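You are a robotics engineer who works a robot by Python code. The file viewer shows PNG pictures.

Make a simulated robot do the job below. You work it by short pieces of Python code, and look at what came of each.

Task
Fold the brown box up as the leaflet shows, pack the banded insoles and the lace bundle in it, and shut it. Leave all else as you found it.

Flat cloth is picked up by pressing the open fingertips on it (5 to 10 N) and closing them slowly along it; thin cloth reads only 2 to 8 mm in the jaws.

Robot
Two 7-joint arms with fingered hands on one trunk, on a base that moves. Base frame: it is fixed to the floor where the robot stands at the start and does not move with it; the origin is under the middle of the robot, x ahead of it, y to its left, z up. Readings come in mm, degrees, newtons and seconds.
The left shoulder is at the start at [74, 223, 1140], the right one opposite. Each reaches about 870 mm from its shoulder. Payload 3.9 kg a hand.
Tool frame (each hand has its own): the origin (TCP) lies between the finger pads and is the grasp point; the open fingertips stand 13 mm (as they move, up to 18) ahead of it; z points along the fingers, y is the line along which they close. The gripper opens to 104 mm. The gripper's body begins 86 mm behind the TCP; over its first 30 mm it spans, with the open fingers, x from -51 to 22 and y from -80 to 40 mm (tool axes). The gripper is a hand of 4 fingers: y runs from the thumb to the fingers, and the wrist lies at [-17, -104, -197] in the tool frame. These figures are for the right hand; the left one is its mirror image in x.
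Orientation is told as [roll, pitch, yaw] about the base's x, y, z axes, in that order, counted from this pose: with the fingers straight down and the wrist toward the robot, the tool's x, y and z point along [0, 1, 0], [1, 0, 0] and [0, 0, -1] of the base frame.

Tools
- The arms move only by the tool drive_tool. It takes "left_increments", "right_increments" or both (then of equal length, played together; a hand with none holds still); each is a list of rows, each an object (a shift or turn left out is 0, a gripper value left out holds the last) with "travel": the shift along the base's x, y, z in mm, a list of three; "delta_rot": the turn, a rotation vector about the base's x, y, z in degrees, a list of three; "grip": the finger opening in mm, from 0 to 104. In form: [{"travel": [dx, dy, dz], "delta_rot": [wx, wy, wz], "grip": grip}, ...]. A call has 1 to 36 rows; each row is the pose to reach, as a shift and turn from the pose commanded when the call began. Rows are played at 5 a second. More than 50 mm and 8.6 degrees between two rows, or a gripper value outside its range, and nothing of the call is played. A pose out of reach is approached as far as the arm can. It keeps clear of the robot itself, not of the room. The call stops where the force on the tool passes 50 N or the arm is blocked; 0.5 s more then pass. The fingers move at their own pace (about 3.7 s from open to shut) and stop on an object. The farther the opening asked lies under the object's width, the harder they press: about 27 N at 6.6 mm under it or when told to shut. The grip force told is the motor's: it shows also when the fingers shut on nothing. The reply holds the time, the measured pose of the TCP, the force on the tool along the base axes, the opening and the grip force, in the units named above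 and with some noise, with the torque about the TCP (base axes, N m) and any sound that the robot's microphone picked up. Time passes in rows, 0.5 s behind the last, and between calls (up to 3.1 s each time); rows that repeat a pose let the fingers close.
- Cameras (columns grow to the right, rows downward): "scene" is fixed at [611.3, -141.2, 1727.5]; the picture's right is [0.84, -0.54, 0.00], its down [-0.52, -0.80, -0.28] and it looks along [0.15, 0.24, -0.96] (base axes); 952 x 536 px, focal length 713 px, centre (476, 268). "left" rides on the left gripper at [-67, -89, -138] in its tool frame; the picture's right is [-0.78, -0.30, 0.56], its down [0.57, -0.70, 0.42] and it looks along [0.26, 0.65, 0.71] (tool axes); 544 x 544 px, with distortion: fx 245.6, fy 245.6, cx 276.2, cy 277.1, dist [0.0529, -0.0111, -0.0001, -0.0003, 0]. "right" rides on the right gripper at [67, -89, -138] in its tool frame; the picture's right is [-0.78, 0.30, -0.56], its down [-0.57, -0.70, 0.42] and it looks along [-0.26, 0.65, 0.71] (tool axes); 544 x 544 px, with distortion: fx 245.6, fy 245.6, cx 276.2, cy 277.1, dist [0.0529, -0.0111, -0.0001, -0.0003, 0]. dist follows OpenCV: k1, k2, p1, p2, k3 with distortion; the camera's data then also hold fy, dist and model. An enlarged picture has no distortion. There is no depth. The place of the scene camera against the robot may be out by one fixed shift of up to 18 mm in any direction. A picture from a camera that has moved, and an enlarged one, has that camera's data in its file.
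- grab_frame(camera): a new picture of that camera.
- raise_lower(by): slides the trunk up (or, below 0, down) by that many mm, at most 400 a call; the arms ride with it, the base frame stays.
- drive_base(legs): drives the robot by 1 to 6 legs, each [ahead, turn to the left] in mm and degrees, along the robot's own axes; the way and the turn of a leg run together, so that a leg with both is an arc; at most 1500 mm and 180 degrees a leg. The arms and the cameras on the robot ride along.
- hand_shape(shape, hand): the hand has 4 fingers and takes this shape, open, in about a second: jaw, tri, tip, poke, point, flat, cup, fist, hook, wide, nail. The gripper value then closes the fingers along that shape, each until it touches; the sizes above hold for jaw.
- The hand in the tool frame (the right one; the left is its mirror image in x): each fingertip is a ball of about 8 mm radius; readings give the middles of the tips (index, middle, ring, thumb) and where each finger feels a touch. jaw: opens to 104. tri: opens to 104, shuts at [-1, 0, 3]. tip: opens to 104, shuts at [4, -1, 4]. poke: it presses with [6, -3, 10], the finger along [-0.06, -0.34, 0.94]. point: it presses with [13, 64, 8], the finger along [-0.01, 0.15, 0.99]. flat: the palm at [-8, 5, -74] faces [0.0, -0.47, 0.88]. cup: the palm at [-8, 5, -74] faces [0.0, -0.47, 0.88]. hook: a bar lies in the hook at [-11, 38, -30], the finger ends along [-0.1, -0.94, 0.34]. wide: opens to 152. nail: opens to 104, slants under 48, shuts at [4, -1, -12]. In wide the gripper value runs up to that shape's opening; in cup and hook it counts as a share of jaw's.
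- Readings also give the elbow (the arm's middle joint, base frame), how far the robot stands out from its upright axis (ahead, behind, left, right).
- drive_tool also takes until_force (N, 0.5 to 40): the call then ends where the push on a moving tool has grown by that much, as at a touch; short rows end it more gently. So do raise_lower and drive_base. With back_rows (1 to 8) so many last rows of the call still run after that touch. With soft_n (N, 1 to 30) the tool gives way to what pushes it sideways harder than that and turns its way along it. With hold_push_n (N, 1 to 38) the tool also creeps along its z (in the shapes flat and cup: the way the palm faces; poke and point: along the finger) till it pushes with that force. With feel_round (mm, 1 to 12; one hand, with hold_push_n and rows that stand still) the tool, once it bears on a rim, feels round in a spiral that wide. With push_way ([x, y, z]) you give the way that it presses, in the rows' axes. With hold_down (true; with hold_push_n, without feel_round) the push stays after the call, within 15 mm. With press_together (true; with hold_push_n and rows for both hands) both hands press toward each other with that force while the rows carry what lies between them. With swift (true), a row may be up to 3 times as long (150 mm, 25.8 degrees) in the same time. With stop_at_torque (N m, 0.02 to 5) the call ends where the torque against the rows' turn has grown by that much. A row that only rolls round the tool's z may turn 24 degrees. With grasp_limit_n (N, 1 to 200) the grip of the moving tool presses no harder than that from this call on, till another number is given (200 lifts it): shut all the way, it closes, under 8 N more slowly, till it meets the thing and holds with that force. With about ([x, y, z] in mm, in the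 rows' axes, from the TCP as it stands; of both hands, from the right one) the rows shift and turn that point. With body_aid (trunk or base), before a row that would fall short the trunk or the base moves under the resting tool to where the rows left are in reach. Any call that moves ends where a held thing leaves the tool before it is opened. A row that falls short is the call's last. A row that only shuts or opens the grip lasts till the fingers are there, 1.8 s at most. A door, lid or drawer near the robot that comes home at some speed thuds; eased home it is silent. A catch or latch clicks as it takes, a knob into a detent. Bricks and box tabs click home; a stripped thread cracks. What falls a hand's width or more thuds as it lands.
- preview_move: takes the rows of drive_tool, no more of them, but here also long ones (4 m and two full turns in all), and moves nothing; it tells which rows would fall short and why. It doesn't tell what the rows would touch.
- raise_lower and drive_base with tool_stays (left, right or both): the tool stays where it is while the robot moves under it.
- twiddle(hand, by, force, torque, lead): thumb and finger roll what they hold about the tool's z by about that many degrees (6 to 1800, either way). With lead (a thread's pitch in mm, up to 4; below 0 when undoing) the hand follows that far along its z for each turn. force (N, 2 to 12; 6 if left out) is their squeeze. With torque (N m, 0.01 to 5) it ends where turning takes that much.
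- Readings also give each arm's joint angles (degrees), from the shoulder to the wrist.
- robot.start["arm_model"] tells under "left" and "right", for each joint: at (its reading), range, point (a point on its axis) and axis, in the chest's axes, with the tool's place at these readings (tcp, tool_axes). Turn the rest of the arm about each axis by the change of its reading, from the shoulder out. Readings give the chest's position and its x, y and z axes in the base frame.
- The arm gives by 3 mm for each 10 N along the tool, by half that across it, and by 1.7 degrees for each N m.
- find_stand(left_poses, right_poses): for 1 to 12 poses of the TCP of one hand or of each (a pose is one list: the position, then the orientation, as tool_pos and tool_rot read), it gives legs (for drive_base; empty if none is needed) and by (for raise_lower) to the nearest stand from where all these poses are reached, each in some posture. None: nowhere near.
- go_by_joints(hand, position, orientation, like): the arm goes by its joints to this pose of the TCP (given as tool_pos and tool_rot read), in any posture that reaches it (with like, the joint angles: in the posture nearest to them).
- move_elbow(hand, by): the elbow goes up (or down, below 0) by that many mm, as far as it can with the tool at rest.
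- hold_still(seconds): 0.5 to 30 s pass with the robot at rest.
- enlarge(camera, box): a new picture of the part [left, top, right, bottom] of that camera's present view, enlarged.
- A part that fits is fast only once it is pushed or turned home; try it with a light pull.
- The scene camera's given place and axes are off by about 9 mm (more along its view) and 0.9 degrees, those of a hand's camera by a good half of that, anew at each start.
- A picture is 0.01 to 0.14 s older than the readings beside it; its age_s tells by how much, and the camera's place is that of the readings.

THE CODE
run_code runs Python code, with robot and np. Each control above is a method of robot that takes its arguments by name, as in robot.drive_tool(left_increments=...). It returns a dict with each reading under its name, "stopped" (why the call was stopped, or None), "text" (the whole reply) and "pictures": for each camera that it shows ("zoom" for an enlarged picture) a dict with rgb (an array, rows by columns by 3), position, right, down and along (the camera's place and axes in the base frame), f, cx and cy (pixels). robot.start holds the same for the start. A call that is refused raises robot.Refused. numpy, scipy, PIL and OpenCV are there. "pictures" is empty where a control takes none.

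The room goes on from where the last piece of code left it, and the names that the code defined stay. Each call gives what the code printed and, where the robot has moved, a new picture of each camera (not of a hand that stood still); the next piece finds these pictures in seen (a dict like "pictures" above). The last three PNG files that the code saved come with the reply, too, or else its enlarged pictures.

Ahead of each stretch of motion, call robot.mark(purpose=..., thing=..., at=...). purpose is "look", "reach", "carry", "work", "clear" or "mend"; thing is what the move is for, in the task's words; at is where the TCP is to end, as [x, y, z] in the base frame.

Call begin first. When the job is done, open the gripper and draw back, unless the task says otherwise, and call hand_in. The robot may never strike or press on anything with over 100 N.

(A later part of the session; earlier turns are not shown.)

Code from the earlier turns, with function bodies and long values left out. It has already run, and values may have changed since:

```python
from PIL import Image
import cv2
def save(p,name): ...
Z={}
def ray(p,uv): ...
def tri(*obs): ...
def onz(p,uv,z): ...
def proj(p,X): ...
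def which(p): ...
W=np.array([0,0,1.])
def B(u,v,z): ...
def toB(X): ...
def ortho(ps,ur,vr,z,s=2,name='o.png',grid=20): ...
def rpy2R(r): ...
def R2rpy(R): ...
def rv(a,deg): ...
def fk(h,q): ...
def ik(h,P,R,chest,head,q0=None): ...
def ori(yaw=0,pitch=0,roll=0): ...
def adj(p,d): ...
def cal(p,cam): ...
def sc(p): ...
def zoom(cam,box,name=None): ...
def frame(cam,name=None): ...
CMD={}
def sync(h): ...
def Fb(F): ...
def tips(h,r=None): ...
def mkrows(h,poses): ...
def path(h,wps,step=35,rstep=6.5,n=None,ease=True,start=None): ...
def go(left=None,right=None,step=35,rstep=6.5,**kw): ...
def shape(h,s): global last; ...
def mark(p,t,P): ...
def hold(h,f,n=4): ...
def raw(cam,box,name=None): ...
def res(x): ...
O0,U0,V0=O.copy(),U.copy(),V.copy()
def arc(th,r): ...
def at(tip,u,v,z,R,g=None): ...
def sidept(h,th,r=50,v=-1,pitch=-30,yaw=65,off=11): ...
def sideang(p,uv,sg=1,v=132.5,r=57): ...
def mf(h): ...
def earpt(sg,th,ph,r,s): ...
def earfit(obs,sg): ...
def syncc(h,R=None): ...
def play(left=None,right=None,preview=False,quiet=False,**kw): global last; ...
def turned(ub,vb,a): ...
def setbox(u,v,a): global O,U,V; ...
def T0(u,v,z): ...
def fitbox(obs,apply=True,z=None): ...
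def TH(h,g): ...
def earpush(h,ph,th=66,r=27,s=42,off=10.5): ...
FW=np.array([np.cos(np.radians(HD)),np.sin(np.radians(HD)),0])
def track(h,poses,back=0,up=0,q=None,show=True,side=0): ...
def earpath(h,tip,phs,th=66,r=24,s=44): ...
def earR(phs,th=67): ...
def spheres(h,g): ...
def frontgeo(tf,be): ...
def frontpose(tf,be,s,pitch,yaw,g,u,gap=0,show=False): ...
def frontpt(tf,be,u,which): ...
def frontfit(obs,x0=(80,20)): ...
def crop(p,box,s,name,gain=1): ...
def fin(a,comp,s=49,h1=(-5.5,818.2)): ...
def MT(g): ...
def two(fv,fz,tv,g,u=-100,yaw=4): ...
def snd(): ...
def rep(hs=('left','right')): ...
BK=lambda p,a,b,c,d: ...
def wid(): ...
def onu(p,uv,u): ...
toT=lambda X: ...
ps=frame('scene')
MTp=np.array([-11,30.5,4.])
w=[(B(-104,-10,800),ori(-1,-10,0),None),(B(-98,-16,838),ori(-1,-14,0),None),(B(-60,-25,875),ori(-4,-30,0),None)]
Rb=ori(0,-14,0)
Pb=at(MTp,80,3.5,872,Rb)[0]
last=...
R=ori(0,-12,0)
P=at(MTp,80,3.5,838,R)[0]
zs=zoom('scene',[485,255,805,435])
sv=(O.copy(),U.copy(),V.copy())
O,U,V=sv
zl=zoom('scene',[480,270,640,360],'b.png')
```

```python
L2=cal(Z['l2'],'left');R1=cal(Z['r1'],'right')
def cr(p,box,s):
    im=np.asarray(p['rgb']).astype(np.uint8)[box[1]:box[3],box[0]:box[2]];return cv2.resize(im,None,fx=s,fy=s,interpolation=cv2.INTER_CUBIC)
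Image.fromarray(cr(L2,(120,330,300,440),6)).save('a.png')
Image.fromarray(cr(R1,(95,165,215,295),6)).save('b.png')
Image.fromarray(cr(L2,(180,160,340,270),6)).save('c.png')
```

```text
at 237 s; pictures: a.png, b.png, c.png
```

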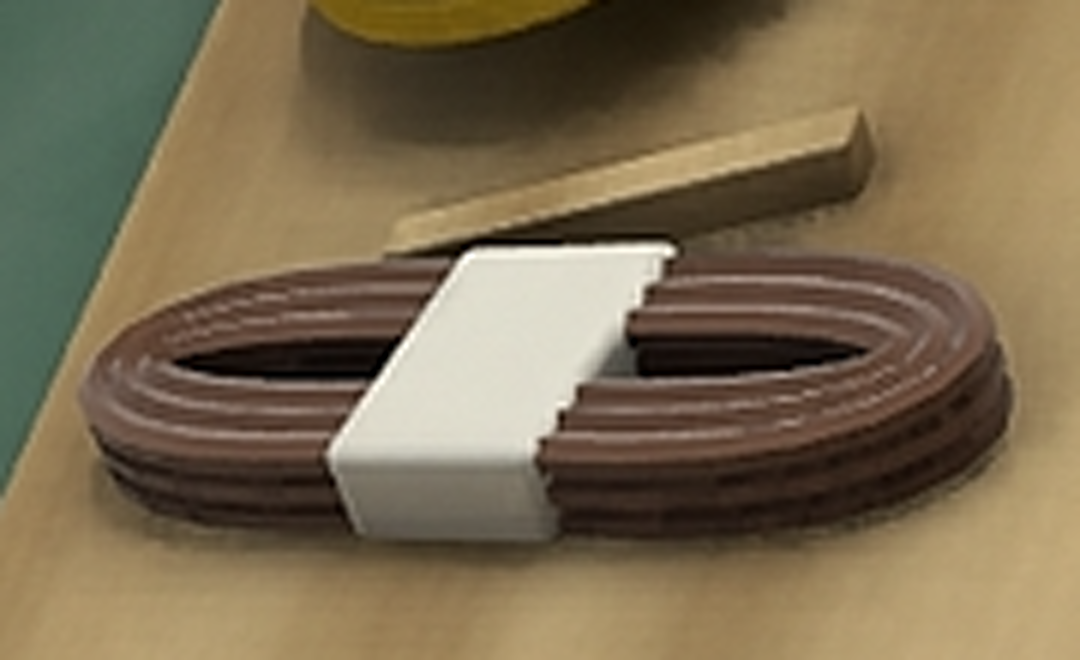

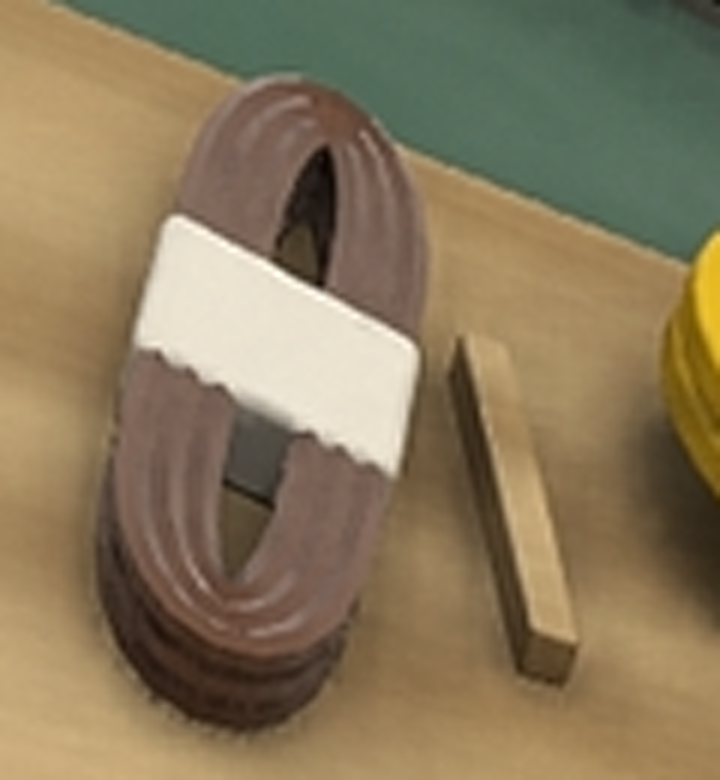

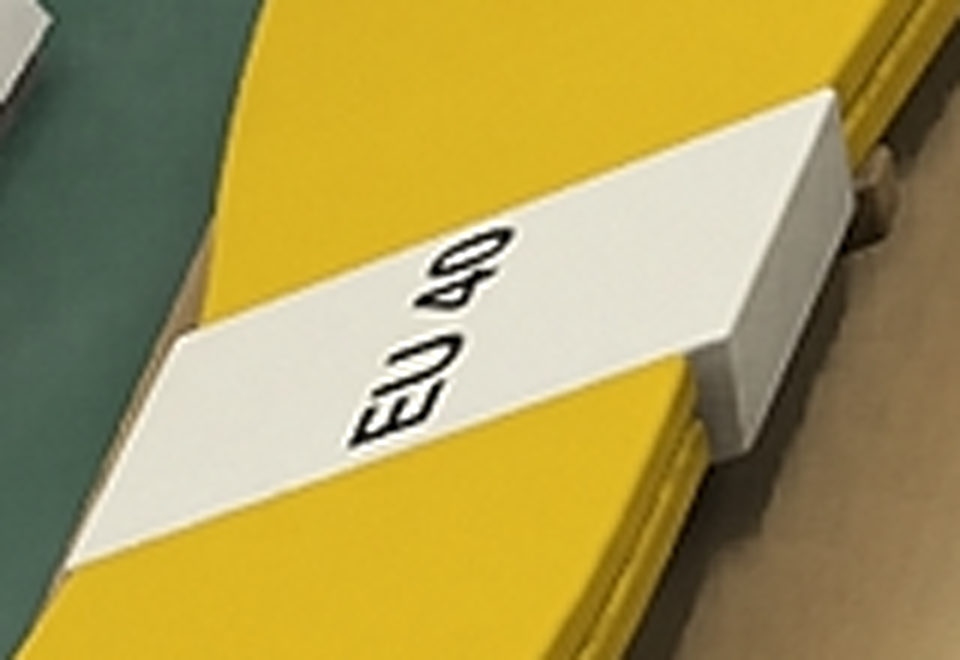

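```python
a=lambda x,y:(L2,(120+x/6-.42,330+y/6-.42));b=lambda x,y:(R1,(95+x/6-.42,165+y/6-.42));c=lambda x,y:(L2,(180+x/6-.42,160+y/6-.42))
for nm,o in dict(farL=[a(328,455),b(172,212),(zl,(346,187))],nearL=[a(537,455),b(135,345),(zl,(291,281))],farR=[a(470,245),b(420,345),(zl,(451,247))],nearR=[a(675,243),b(395,478),(zl,(396,341))],stripNL=[a(847,147),b(530,630),(zl,(447,412))],stripNR=[a(858,107),b(577,643),(zl,(473,417))],tray=[(L2,(304,444)),(R1,(72,293)),(zl,(83,511))]).items():
    X,e=tri(*o);print(nm,toT(X),e)
def onv(p,uv,v):
    o,d=ray(p,uv);t=(v-toT(o)[1])/(d@V0);return toT(o+t*d)
for uv in [(730,335),(745,452),(833,90),(857,200),(885,150),(893,195)]: print(uv,onv(*c(*uv),-7.5))
```

```text
farL [313.9  34.7 779.2] [0.  0.1 0.1]
nearL [307.4  10.4 778.8] [0.3 0.3 0.2]
farR [340.   27.7 779.5] [0.2 0.2 0.2]
nearR [333.6   3.9 778.8] [0.5 0.4 0.2]
stripNL [348.5  -7.5 773.8] [0.2 0.2 0.1]
stripNR [354.3  -6.9 773.7] [0.2 0.2 0.1]
tray [276.8 -50.1 766. ] [0.4 0.5 0.5]
(730, 335) [445.2  -7.5 788.9]
(745, 452) [442.8  -7.5 778.2]
(833, 90) [482.5  -7.5 787.9]
(857, 200) [483.4  -7.5 775.8]
(885, 150) [493.1  -7.5 774.3]
(893, 195) [493.1  -7.5 769.5]
at 237 s; pictures: none, as the robot has not moved
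```

```python
def oriT(yaw=0,pitch=0,roll=0): return rpy2R([roll,pitch,yaw+np.degrees(np.arctan2(V0[1],V0[0]))])
la=np.radians(15.0);LC=np.array([323.7,19.2]);Lg=LC-27*np.array([np.sin(la),np.cos(la)])
PL=T0(*Lg,779.5);RL=oriT(75)
PI=T0(480,28,786);RI=oriT(0)
seq=[(PL+W*90,oriT(40),0),(PL,RL,0),(B(50,100,880),ori(30),0),(B(-115,113,776),ori(0),0),(B(150,100,880),ori(0),0),(PI,RI,0),(B(150,100,880),ori(0),0),(B(-8,58,775),ori(4),0),
 at(MT(104)[0],-40,398,775,ori(0,15)),at(MT(104)[0],-90,398,775,ori(0,15)),at(MT(104)[0],-60,290,800,ori(0,0)),at(MT(54)[0],20,322,772,ori(0,22)),at(MT(80)[0],20,150,950,ori(0,5)),at(MT(44)[0],20,70,865,ori(0,-20)),at(MT(44)[0],20,50,828,ori(0,-10))]
for up in (0,100):
    print('up',up);track('right',seq,back=-175,up=up)
    print('left');track('left',[(B(-280,60,860),ori(-90,0),0),(B(-150,70,800),ori(-90,-20),0),(B(-150,90,850),ori(-95,-10),0)],back=-175,up=up)
```

```text
up 0
   [ -1  39   7 128  59 -86 -17] 0.0 elbow [ 352. -306.  918.] wrist [ 358.   13. 1066.]
   [  4  39   1 108  74 -90 -58] 0.0 elbow [ 350. -277.  918.] wrist [390.  68. 976.]
   [  9  13 -28 133  17 -96   6] 0.0 elbow [ 222. -237.  863.] wrist [ 117.   18. 1077.]
   [ 12  -3 -55 100 -21 -86  50] 0.0 elbow [ 129. -227.  862.] wrist [-98.   9. 973.]
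   [  3  13 -21 135   2 -98  20] 0.0 elbow [ 225. -269.  858.] wrist [ 167.   -4. 1077.]
   [ -1  27  17 107  33 -75  -8] 0.0 elbow [ 303. -298.  885.] wrist [457.   1. 983.]
   [  3  13 -21 135   2 -98  20] 0.0 elbow [ 223. -269.  857.] wrist [ 167.   -4. 1077.]
   [ -5  10 -50 123 -20 -82  36] 0.0 elbow [ 189. -319.  851.] wrist [ 16. -45. 972.]
   [ 64  -7 -34  37  22 -71  36] 0.0 elbow [  94.  -34. 1026.] wrist [ -34.  291. 1011.]
   [ 81 -10 -75  20  66 -60  44] 0.2 elbow [  51.  -27. 1080.] wrist [ -84.  291. 1011.]
   [ 44  16 -60  93  13 -81  65] 0.0 elbow [219. -85. 948.] wrist [ -54.  126. 1000.]
   [ 56  13 -48  64  40 -82  43] 0.0 elbow [193. -41. 999.] wrist [  26.  268. 1010.]
   [  41   29  -45  133   28 -113   65] 0.0 elbow [ 286. -103.  961.] wrist [  26.   16. 1163.]
   [ 23  45 -77 140 -25 -89  81] 0.0 elbow [ 355. -207.  941.] wrist [  26. -125. 1007.]
   [ 22  44 -76 140 -16 -91  80] 0.0 elbow [ 352. -213.  935.] wrist [  26. -117. 1002.]
left
   [ -9  45  11 134  85 -96 -49] 0.0 elbow [-486. -239.  936.] wrist [-384.   77. 1057.]
   [ -8  30  -4 126  81 -81 -57] 0.0 elbow [-421. -244.  887.] wrist [-315.   87.  949.]
   [  5  35  -7 128  80 -90 -46] 0.0 elbow [-431. -178.  903.] wrist [-285.  119. 1025.]
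up 100
   [ -8  45  -4 120  57 -67 -20] 0.0 elbow [ 364. -337. 1031.] wrist [ 358.   13. 1066.]
   [  4  41 -10  96  75 -75 -66] 0.0 elbow [ 356. -280. 1022.] wrist [390.  68. 976.]
   [ -2  11 -30 124  11 -79  -2] 0.0 elbow [ 208. -295.  953.] wrist [ 117.   18. 1077.]
   [  2  -8 -51  85 -31 -67  50] 0.0 elbow [ 106. -269.  957.] wrist [-98.   9. 973.]
   [ -7  15 -24 126  -2 -79  20] 0.0 elbow [ 224. -325.  956.] wrist [ 167.   -4. 1077.]
   [ -5  32   6  95  35 -56  -5] 0.0 elbow [ 319. -321.  995.] wrist [457.   1. 983.]
   [ -7  14 -24 126  -2 -79  20] 0.0 elbow [ 223. -325.  956.] wrist [ 167.   -4. 1077.]
   [-13   6 -46 108 -25 -63  36] 0.0 elbow [ 168. -354.  953.] wrist [ 16. -45. 972.]
   [  76   -7 -105   21   89  -44   46] 9.2 elbow [  76.  -31. 1144.] wrist [ -30.  279. 1012.]
   [  77  -11 -110   21   89  -42   52] 21.7 elbow [  57.  -38. 1145.] wrist [ -72.  263. 1013.]
   [  73   22 -106   85   31  -55  104] 0.0 elbow [ 221.  -14. 1167.] wrist [ -54.  126. 1001.]
   [ 69  15 -88  51  70 -55  51] 0.0 elbow [ 184.  -17. 1144.] wrist [  26.  268. 1010.]
   [ 62  53 -80 133  35 -82  91] 0.0 elbow [ 361.  -85. 1182.] wrist [  26.   16. 1163.]
   [  47   48 -106  127  -24  -85  112] 0.0 elbow [ 358. -127. 1103.] wrist [  26. -125. 1007.]
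   [  46   48 -105  127  -15  -82  110] 0.0 elbow [ 358. -130. 1100.] wrist [  26. -117. 1002.]
left
   [-13  54  -4 126  82 -76 -58] 0.0 elbow [-513. -252. 1068.] wrist [-384.   77. 1057.]
   [ -7  37 -16 113  85 -67 -69] 0.0 elbow [-444. -238. 1002.] wrist [-315.   87.  949.]
   [  2  41 -18 118  79 -75 -57] 0.0 elbow [-453. -191. 1016.] wrist [-285.  119. 1025.]
at 237 s; pictures: none, as the robot has not moved
```

```python
syncc('left');syncc('right')
print(toB(CMD['left'][0]),toB(CMD['right'][0]))
wl=[(B(-149,80,800),ori(-90,6,2),None),(B(-160,76,850),ori(-90,0),None),(B(-270,66,868),ori(-90,-10),70)]
Pr=PL+W*85-FW*175
wr=[(B(72,-26,850),ori(0,-12),None),(Pr,oriT(45,-3),None)]
go(left=wl,right=wr,preview=True)
track('right',wr)
```

```text
[-158.5   81.9  759.8] [ 69.1 -24.6 822.3]
preview: ['every row is in reach']
   [  8  29 -38 128  -5 -77  44] 0.0 elbow [ 271. -431.  883.] wrist [  89. -169. 1020.]
   [ -2  35  10 126  62 -87 -25] 0.0 elbow [ 315. -479.  906.] wrist [ 349. -162. 1055.]
at 237 s; pictures: scene
```

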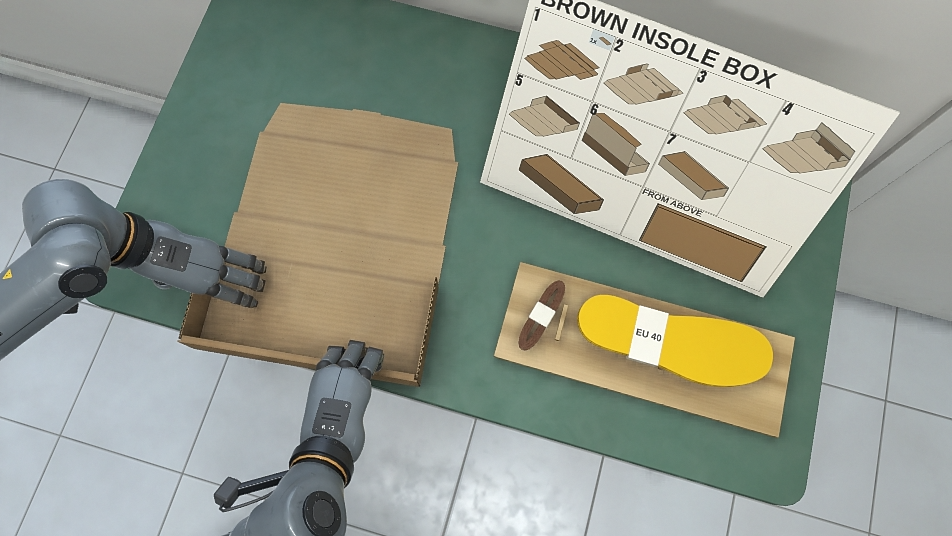

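```python
wl=[(B(-149.5,82,784),ori(-91,6,4),None),(B(-156,78,848),ori(-90,0),None),(B(-270,66,868),ori(-90,-10),70)]
mark('clear','brown box',wl[-1][0])
go(left=wl,right=wr)
mark('reach','lace bundle',PL)
last=robot.drive_base(legs=[[175,0]],tool_stays='left');sync('left');sync('right');rep()
print(last['robot x, y, heading'])
go(right=[(PL+W*30,RL,41)])
zl=zoom('scene',[440,240,640,380],'b.png');z1=zoom('right',[190,220,390,420],'a.png')
```

```text
t 239.9 stopped: None {}
  left tcp [-270.    66.9  867. ] rpy [ -0.2  -9.7 -90.1] F [-0.3 -0.6 -0.4] gap 70.0 0.1 q [ 25  48  -8  94  95 -88 -59]
    tips [-228.    55.9  869.7] [-227.2   77.7  869.5] [-226.6  100.4  873.1] [-312.3   66.9  856.9]
  right tcp [265.1 -83.5 863.9] rpy [-0.1 -5.5 38.4] F [ 0.4 -0.1  0.5] gap 44.4 0.1 q [-10  65   4 128  79 -59 -18]
    tips [239.5 -65.7 863.1] [256.1 -54.4 862.3] [271.4 -40.2 866.9] [ 285.  -106.6  858.5]
t 243.8 stopped: None {}
  left tcp [-270.5   66.9  866.9] rpy [ -0.2  -9.7 -90.1] F [-0.3 -0.3 -0.2] gap 70.0 0.1 q [-12  53  13 131 100 -84 -54]
    tips [-228.5   55.9  869.6] [-227.7   77.7  869.4] [-227.1  100.4  873. ] [-312.8   66.8  856.8]
  right tcp [285.7  91.2 863. ] rpy [ 0.  -5.5 38.5] F [ 1.   0.7 -0.1] gap 44.4 0.0 q [-10  65   4 128  79 -59 -18]
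    tips [260.1 108.9 862.3] [276.7 120.2 861.4] [291.9 134.5 866. ] [305.6  68.1 857.6]
[227.6, -104.4, 40.4]
t 245.5 stopped: None {}
  left tcp [-270.6   66.8  866.8] rpy [ -0.2  -9.7 -90.1] F [ 0.1 -0.1 -0.1] gap 70.0 0.1 q [-12  53  13 131 100 -84 -54]
    tips [-228.5   55.8  869.5] [-227.8   77.6  869.3] [-227.2  100.3  872.9] [-312.9   66.8  856.7]
  right tcp [285.4  90.6 808.1] rpy [-0.1 -0.2 68.4] F [-0.2  0.5  0.2] gap 42.3 0.0 q [  5  64 -10 112  93 -72 -52]
    tips [254.5  93.1 804.6] [263.8 111.1 803.4] [269.9 130.9 808.4] [312.3  79.7 804.9]
at 245 s; pictures: scene, right, left, b.png, a.png
```

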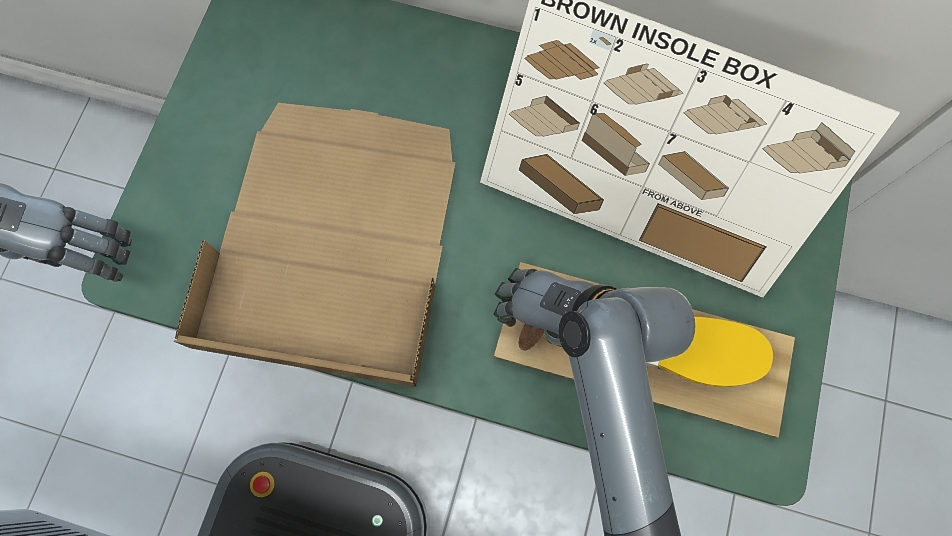

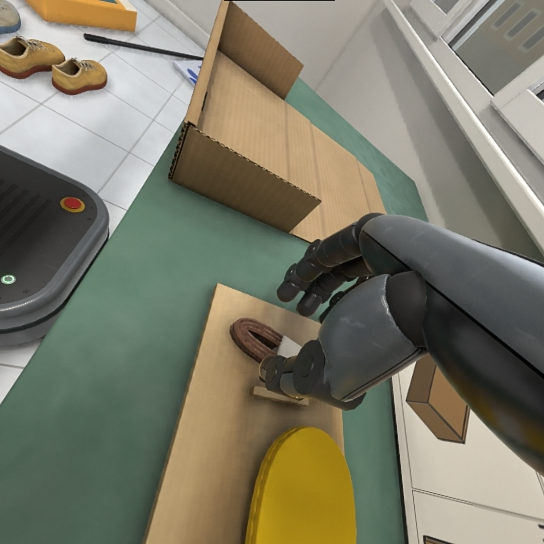

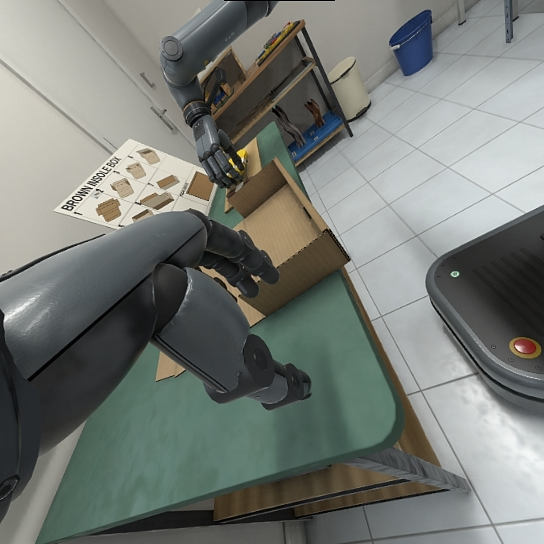

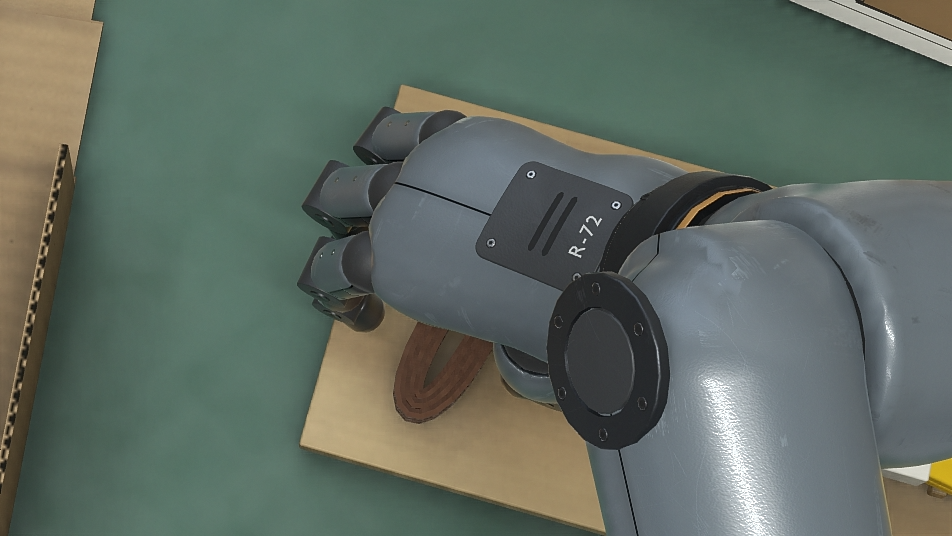

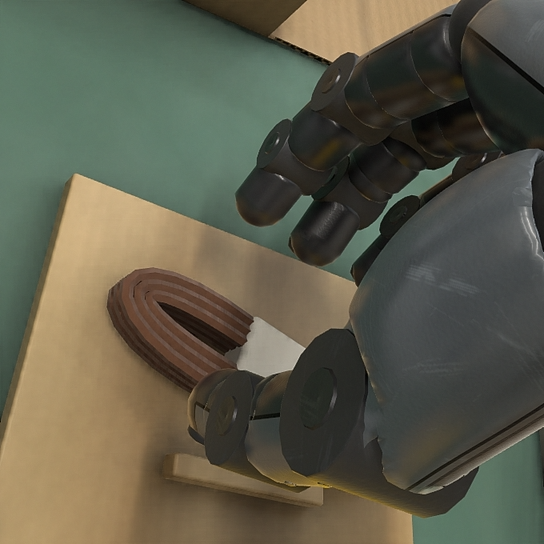

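```python
for uv,z in (((75,175),766.3),((176,454),773.8),((171,474),773.8),((255,316),779)): print(toT(onz(z1,uv,z)))
print([toT(B(*t)) for t in tips('right')],toT(CMD['right'][0]),toT(last['right_tool_pos']))
zb=zoom('scene',[200,85,480,275],'b.png')
```

```text
[276.4 -50.3 766.3]
[349.1  -7.5 773.8]
[354.1  -8.2 773.8]
[307.4  10.7 779. ]
[array([284.8,  -8.2, 804.6]), array([292. ,  10.8, 803.4]), array([295.8,  31.1, 808.4]), array([343.8, -15. , 804.9])] [316.7  -6.9 809.5] [315.7  -7.2 808.1]
at 245 s; pictures: b.png
```

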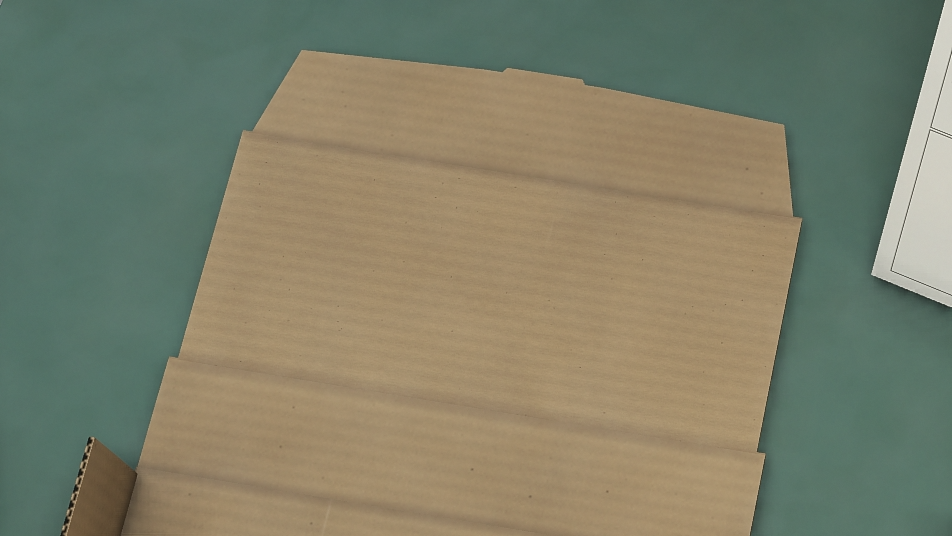

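```python
fitbox(BK(zb,(243,130.5),(802,218.5),(169.5,356.5),(765.5,454)))
P=T0(316.7,-8,781)
go(right=[(P,RL,None)],step=12,quiet=True)
play(right=[(P,RL,0)]*2,grasp_limit_n=10)
```

```text
box shift [-4.9 -0.4] turn -0.2 res [0.5 0.3 0.5 0.3]
t 248.4 stopped: None {'left_mean force': [0.0, 0.12, -0.02], 'right_mean force': [0.03, 0.06, 0.95]}
  left tcp [-265.1   66.3  868. ] rpy [ -0.2  -9.7 -89.9] F [-0.7 -0.1  0.6] gap 70.0 0.0 q [-12  53  13 131 100 -84 -54]
    tips [-223.    55.4  870.7] [-222.3   77.2  870.5] [-221.8   99.9  874.1] [-307.4   66.1  857.9]
  right tcp [290.9  90.1 780.2] rpy [-0.1 -0.2 68.6] F [0.9 0.5 0.8] gap 24.6 9.9 q [  5  62 -12 110  91 -71 -55]
    tips [271.3  89.5 776.5] [278.6 106.8 777.2] [285.9 125.9 779.9] [313.2  81.6 776.6]
    touch [275.8  86.2 776.6] [284.6 105.1 777.1] [291.1 123.5 779. ] [308.   83.9 776.2]
at 248 s; pictures: scene, right
```

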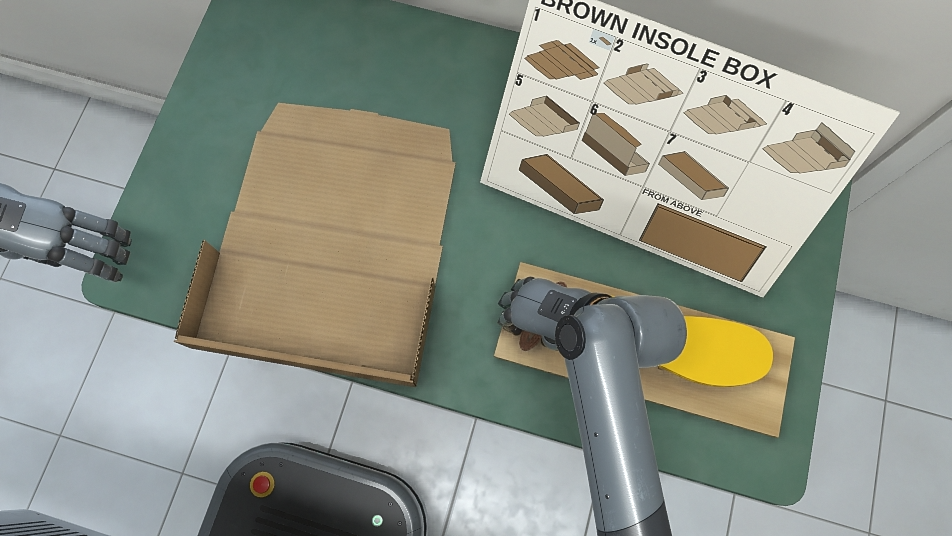

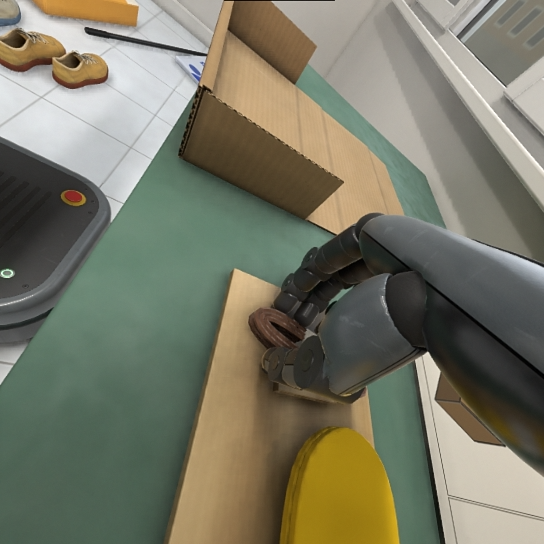

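```python
Pp=B(-113,112,777)
mark('carry','lace bundle',Pp)
w=[(P+W*30,RL,None),(B(230,95,852),ori(57),None),(B(40,105,850),ori(25),None),(B(-100,111,822),ori(3),None),(B(-110,112,792),ori(0),None)]
go(right=w,preview=True)
play(right=path('right',w),left=path('left',[(B(-300,66,868),None,None)]))
z1=zoom('right',[190,220,390,420],'a.png');zl=zoom('scene',[170,200,370,340],'b.png')
```

```text
preview: ['every row is in reach']
t 252.4 stopped: None {}
  left tcp [-299.7   64.2  868.9] rpy [ -0.1  -9.7 -89.8] F [ 0.8 -0.5  0.4] gap 70.0 0.1 q [-15  53  18 128 103 -88 -58]
    tips [-257.6   53.4  871.5] [-256.9   75.2  871.4] [-256.5   97.9  875. ] [-342.    63.9  858.8]
  right tcp [-110.2  113.4  792.5] rpy [-0.3 -0.1 -0.1] F [0.1 0.5 0.2] gap 23.6 9.6 q [ 29  10 -66 106  -4 -93  68]
    tips [-117.9  131.5  788.8] [-99.1 130.9 789.5] [-78.7 131.1 792.3] [-110.    89.5  789. ]
    touch [-119.   126.5  787.9] [-99.6 125.6 788.3] [-79.5 124.9 792. ] [-110.3   95.   790. ]
at 252 s; pictures: scene, right, left, a.png, b.png
```

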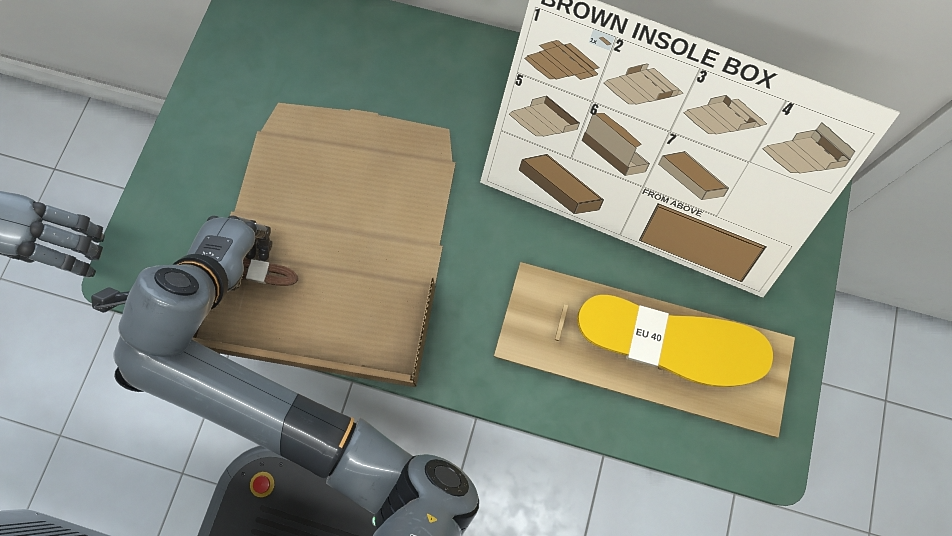

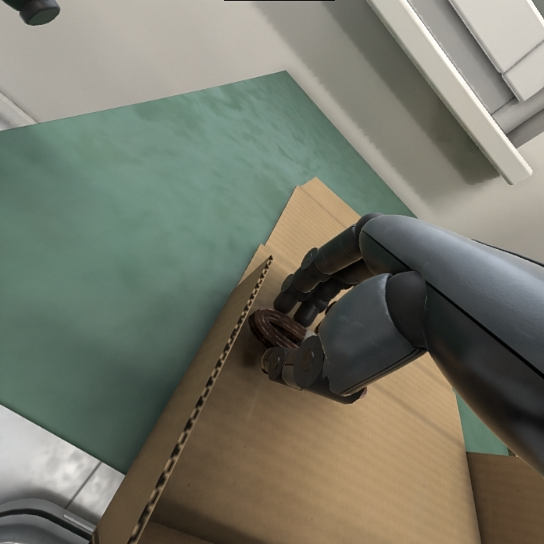

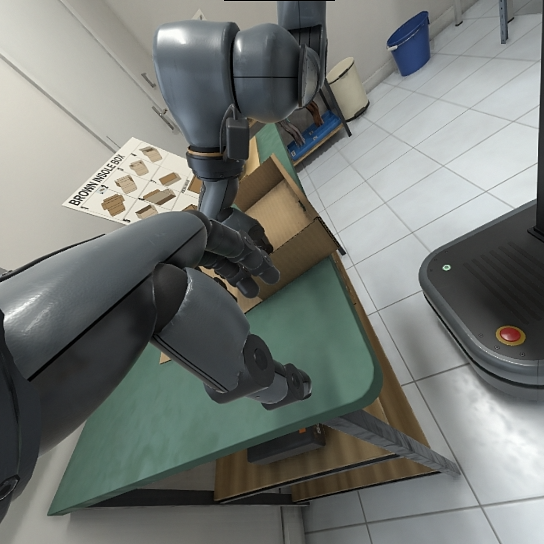

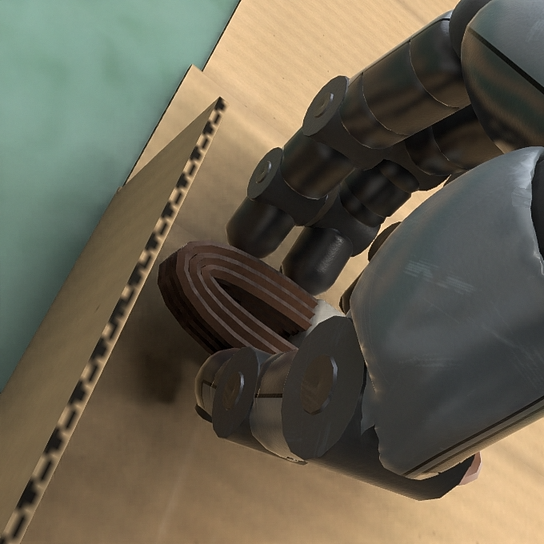

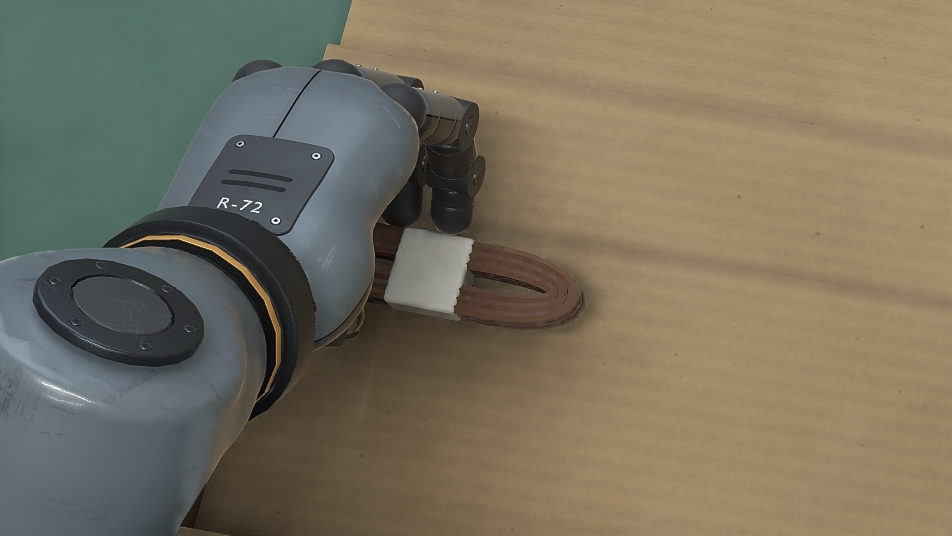

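```python
for uv in ((405,228),(474,238),(384,301),(455,313),(583,296)): print(toB(onz(zl,uv,791.3)))
print(toB(onz(z1,(176,252),790)))
```

```text
[-94.8 123.1 791.3]
[-70.1 123.6 791.3]
[-95.2  96.2 791.3]
[-69.9  96.1 791.3]
[-27.7 109.5 791.3]
[-136.3  111.6  790. ]
at 252 s; pictures: none, as the robot has not moved
```

```python
Pp=B(-115.5,115,776);R=ori(0)
p=path('right',[(Pp,R,None)],step=8)
play(right=p+[(Pp,R,None),(Pp,R,40)])
mark('reach','banded insoles',PI)
w=[(Pp+W*30+U*3,R,44),(B(30,100,856),ori(0),60),(B(260,85,858),ori(-3),84),(PI+W*45-U0*10,RI,96),(PI+W*24,RI,96)]
go(right=w)
z1=zoom('right',[130,200,430,500],'a.png')
print([toT(B(*t)) for t in tips('right')],toT(CMD['right'][0]),toT(last['right_tool_pos']))
```

```text
t 254.3 stopped: None {'left_mean force': [0.32, -0.07, 0.03], 'right_mean force': [0.03, 0.05, 0.15]}
  left tcp [-299.7   64.2  868.9] rpy [ -0.1  -9.7 -89.8] F [ 0.1 -0.1 -0.4] gap 70.0 0.1 q [-15  53  18 128 103 -88 -58]
    tips [-257.6   53.4  871.5] [-256.9   75.2  871.4] [-256.5   97.9  875. ] [-342.    63.9  858.8]
  right tcp [-115.6  114.4  777.6] rpy [-0.3 -0.1 -0.1] F [-0.3 -0.1 -0.7] gap 38.1 0.1 q [ 30  10 -67 104  -4 -90  70]
    tips [-124.3  142.5  774. ] [-105.   142.   773.3] [-83.2 143.  776.5] [-115.4   85.3  774.3]
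t 258.7 stopped: None {}
  left tcp [-299.2   64.2  869. ] rpy [ -0.1  -9.7 -89.8] F [ 0.3 -0.4 -0.3] gap 70.0 0.1 q [-15  54  18 128 103 -88 -58]
    tips [-257.1   53.5  871.6] [-256.4   75.3  871.5] [-256.    98.   875.1] [-341.5   64.   858.9]
  right tcp [458.2 109.4 810.5] rpy [ 0.1  0.1 -6.1] F [-0.   0.6  0. ] gap 95.7 0.1 q [-10  58   4 111  50 -59  14]
    tips [451.7 163.6 806.2] [475.2 162.8 806.3] [497.4 160.4 810. ] [452.5  53.4 808.7]
[array([468.7,  81.8, 806.2]), array([492.1,  83.5, 806.3]), array([514.5,  83.6, 810. ]), array([481.5, -27.7, 808.7])] [480.  28. 810.] [481.   28.6 810.5]
at 259 s; pictures: scene, right, a.png
```

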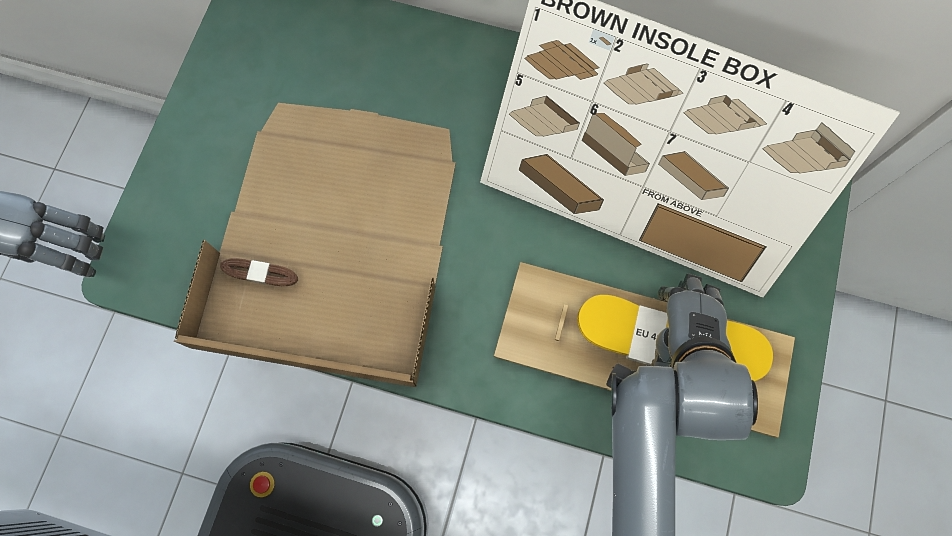

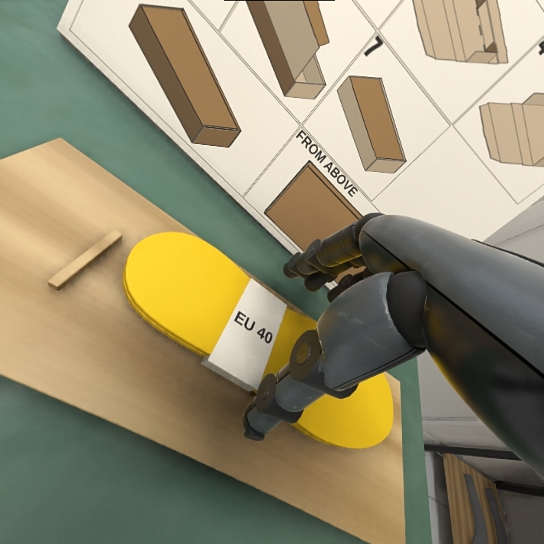

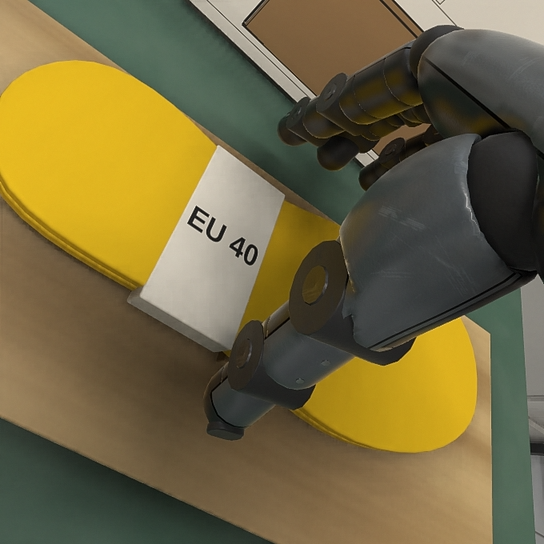

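```python
for uv in ((218,145),(285,193),(139,296)): print(toT(onz(z1,uv,788.7)))
P=T0(477,27.5,785)
p=path('right',[(P,RI,None)],step=10)
play(right=p+[(P,RI,None),(P,RI,50),(P,RI,50)],grasp_limit_n=18)
print([toT(B(*t)) for t in tips('right')],toT(last['right_tool_pos']))
zs=zoom('scene',[485,255,805,435],'b.png')
```

```text
[444.   62.4 788.7]
[482.3  62.2 788.7]
[444.3  -9.5 788.7]
t 261.1 stopped: None {'left_mean force': [-0.12, -0.02, -0.04], 'right_mean force': [-0.07, 0.02, -0.17]}
  left tcp [-299.5   64.2  869. ] rpy [ -0.3  -9.6 -89.9] F [-0.2 -0.7 -0.6] gap 70.0 0.1 q [-15  54  18 128 103 -88 -58]
    tips [-257.5   53.3  871.6] [-256.8   75.1  871.4] [-256.3   97.9  874.9] [-341.9   64.   859. ]
  right tcp [455.5 108.9 786.5] rpy [ 0.   0.1 -6.1] F [-0.6  0.2  0.8] gap 64.6 18.1 q [-10  56   1 110  47 -56  14]
    tips [449.4 149.2 782.8] [470.5 144.7 782.7] [492.2 144.3 786.1] [450.7  67.2 783.9]
    touch [447.9 143.4 782.8] [470.4 138.5 783. ] [492.3 138.  786.4] [452.5  72.4 783.7]
[array([468. ,  67.2, 782.8]), array([489.4,  65.1, 782.7]), array([511.1,  67.1, 786.1]), array([478.3, -14.1, 783.9])] [478.4  27.9 786.5]
at 261 s; pictures: scene, right, b.png
```

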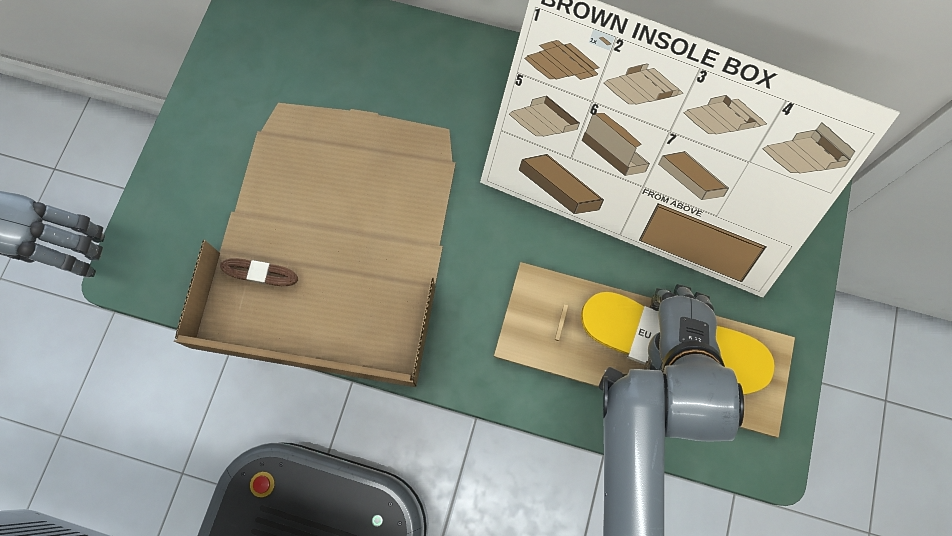

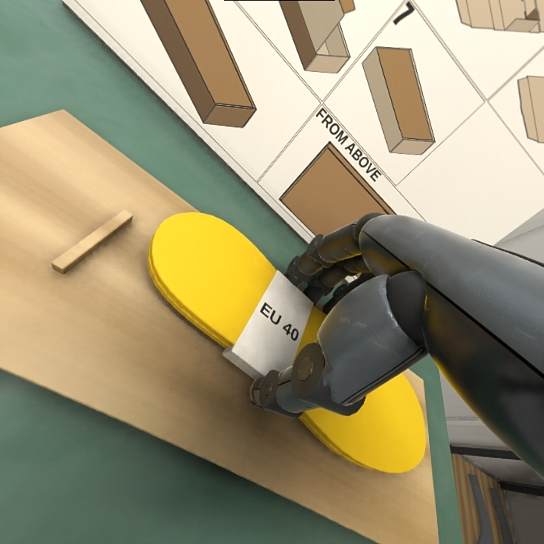

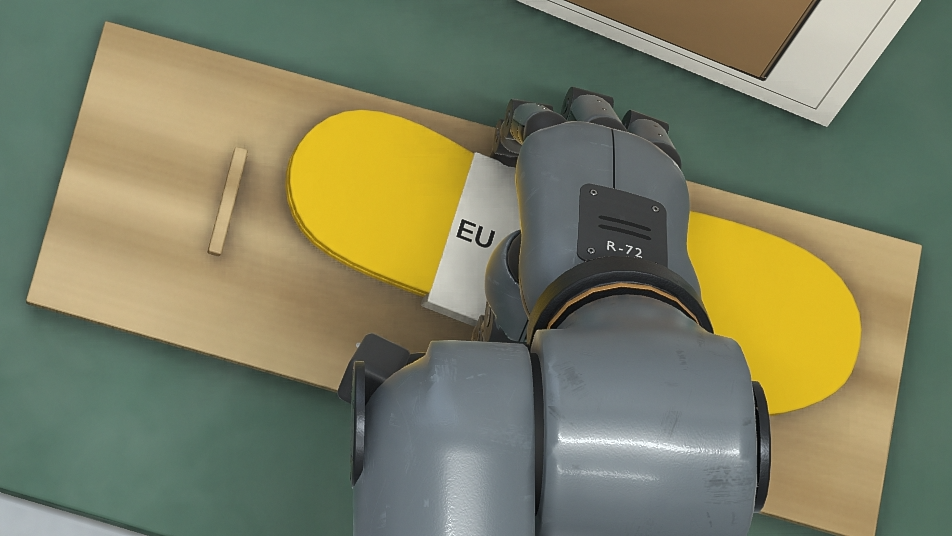

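```python
im=np.asarray(ps['rgb']).astype(int);m=((im[...,0]>190)&(im[...,1]>160)&(im[...,2]<90)).astype(np.uint8)
cs=[c_ for c_ in cv2.findContours(m,cv2.RETR_EXTERNAL,cv2.CHAIN_APPROX_NONE)[0] if len(c_)>50]
OUT=np.array([toT(onz(ps,q[0],787))[:2] for c_ in cs for q in c_])
im=np.asarray(zs['rgb']).astype(int);m=((im[...,0]>190)&(im[...,1]>160)&(im[...,2]<90))
yy,xx=np.nonzero(m);N=np.array([toT(onz(zs,(x,y),787))[:2] for x,y in zip(xx[::7],yy[::7])])
def ends(A): 
    a=A[A[:,0]<A[:,0].min()+22];b=A[A[:,0]>A[:,0].max()-22];return A[:,0].min(),(a[:,1].min()+a[:,1].max())/2,A[:,0].max(),(b[:,1].min()+b[:,1].max())/2
e0,e1=np.array(ends(OUT)),np.array(ends(N));print(e0,e1)
ang=((e1[3]-e0[3])-(e1[1]-e0[1]))/(e0[2]-e0[0]-75);print(np.degrees(ang))
R2=lambda a:np.array([[np.cos(a),-np.sin(a)],[np.sin(a),np.cos(a)]])
cen=np.array([(e0[0]+e0[2])/2,30]);OH=(OUT-cen)@R2(ang).T+cen+[(e1[0]+e1[2]-e0[0]-e0[2])/2,(e1[1]+e1[3]-e0[1]-e0[3])/2]-toT(last['right_tool_pos'])[:2]
pr=frame('right');Pm=np.array(last['right_tool_pos']);Rm=rpy2R(last['right_tool_rot'])
for uv,x in (((308,366),12),((268,390),10),((250,392),0)):
    o,d=ray(pr,uv);o=Rm.T@(o-Pm);d=Rm.T@d;print('thumb',o+d*(x-o[0])/d[0])
zb=zoom('scene',[150,220,470,400]);out=ortho([zb],(-170,170),(-20,160),772,3,'a.png')
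img=np.array(Image.open('a.png'))
Q=OH@R2(np.radians(9)).T+[-12,65]
for q in Q: cv2.circle(img,(int((q[0]+170)*3),int((160-q[1])*3)),1,(255,255,0))
for t in last['right_fingertips']:
    q=R2(np.radians(9))@np.array([-t[0],t[1]])+[-12,65];cv2.circle(img,(int((q[0]+170)*3),int((160-q[1])*3)),26,(0,0,0))
Image.fromarray(img).save('a.png');print(Q.min(0),Q.max(0))
```

```text
[369.1  33.  625.1  39.2] [373.5  37.1 629.5  25.8]
-5.538840867140541
thumb [ 12.  -41.3 -47.3]
thumb [ 10.  -47.7 -15.4]
thumb [  0.  -40.4  26.6]
[-116.8   25.7] [138.6 118.6]
at 261 s; pictures: a.png
```

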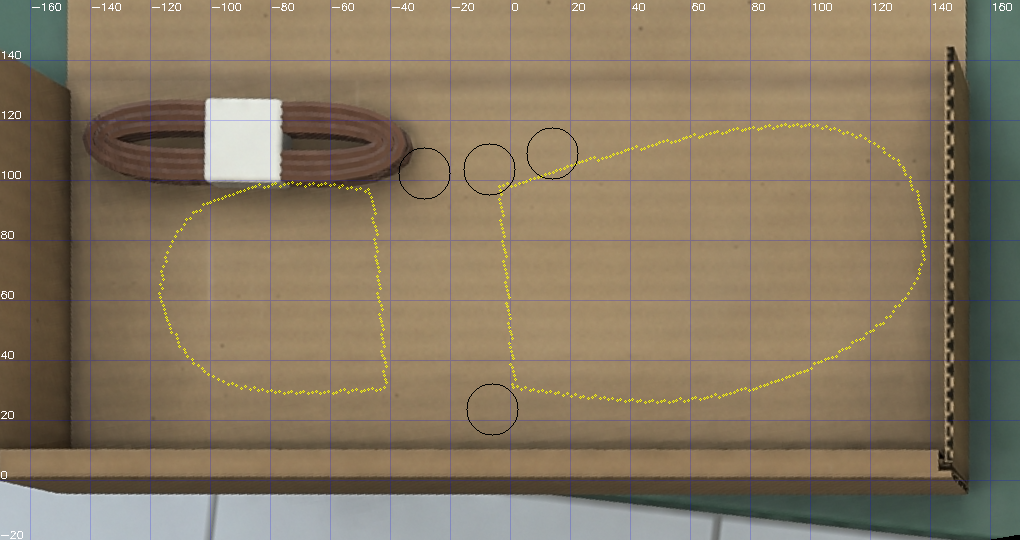

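```python
Pp=B(-9,66.5,774);R=ori(13)
mark('carry','banded insoles',Pp)
w=[(P+W*35,RI,None),(B(380,88,856),ori(-3),None),(B(120,70,862),ori(10),None),(B(-9,68,845),R,None)]
go(right=w,step=30)
zb=zoom('scene',[150,220,470,400],'b.png');out=ortho([zb],(-170,170),(-20,160),last['right_tool_pos'][2]+0.5,3,'a.png')
```

```text
t 265.5 stopped: None {}
  left tcp [-299.5   64.2  869. ] rpy [ -0.3  -9.6 -89.9] F [-0.9 -0.3 -0.2] gap 70.0 0.0 q [-15  54  18 128 103 -88 -58]
    tips [-257.5   53.3  871.6] [-256.8   75.1  871.4] [-256.3   97.9  874.9] [-341.9   64.   859. ]
  right tcp [ -8.9  69.1 845.9] rpy [-0.3  0.1 13.1] F [-0.3  0.6 -0.6] gap 63.7 18.4 q [ 18  28 -55 134   4 -92  49]
    tips [-27.4 103.6 841.7] [ -6.9 106.6 842.5] [ 14.8 114.2 846. ] [  0.7  26.5 843.3]
    touch [-26.6  99.1 841.4] [ -3.5 101.4 843.1] [ 16.9 109.5 846.8] [  0.7  33.9 843.5]
at 265 s; pictures: scene, right, b.png, a.png
```

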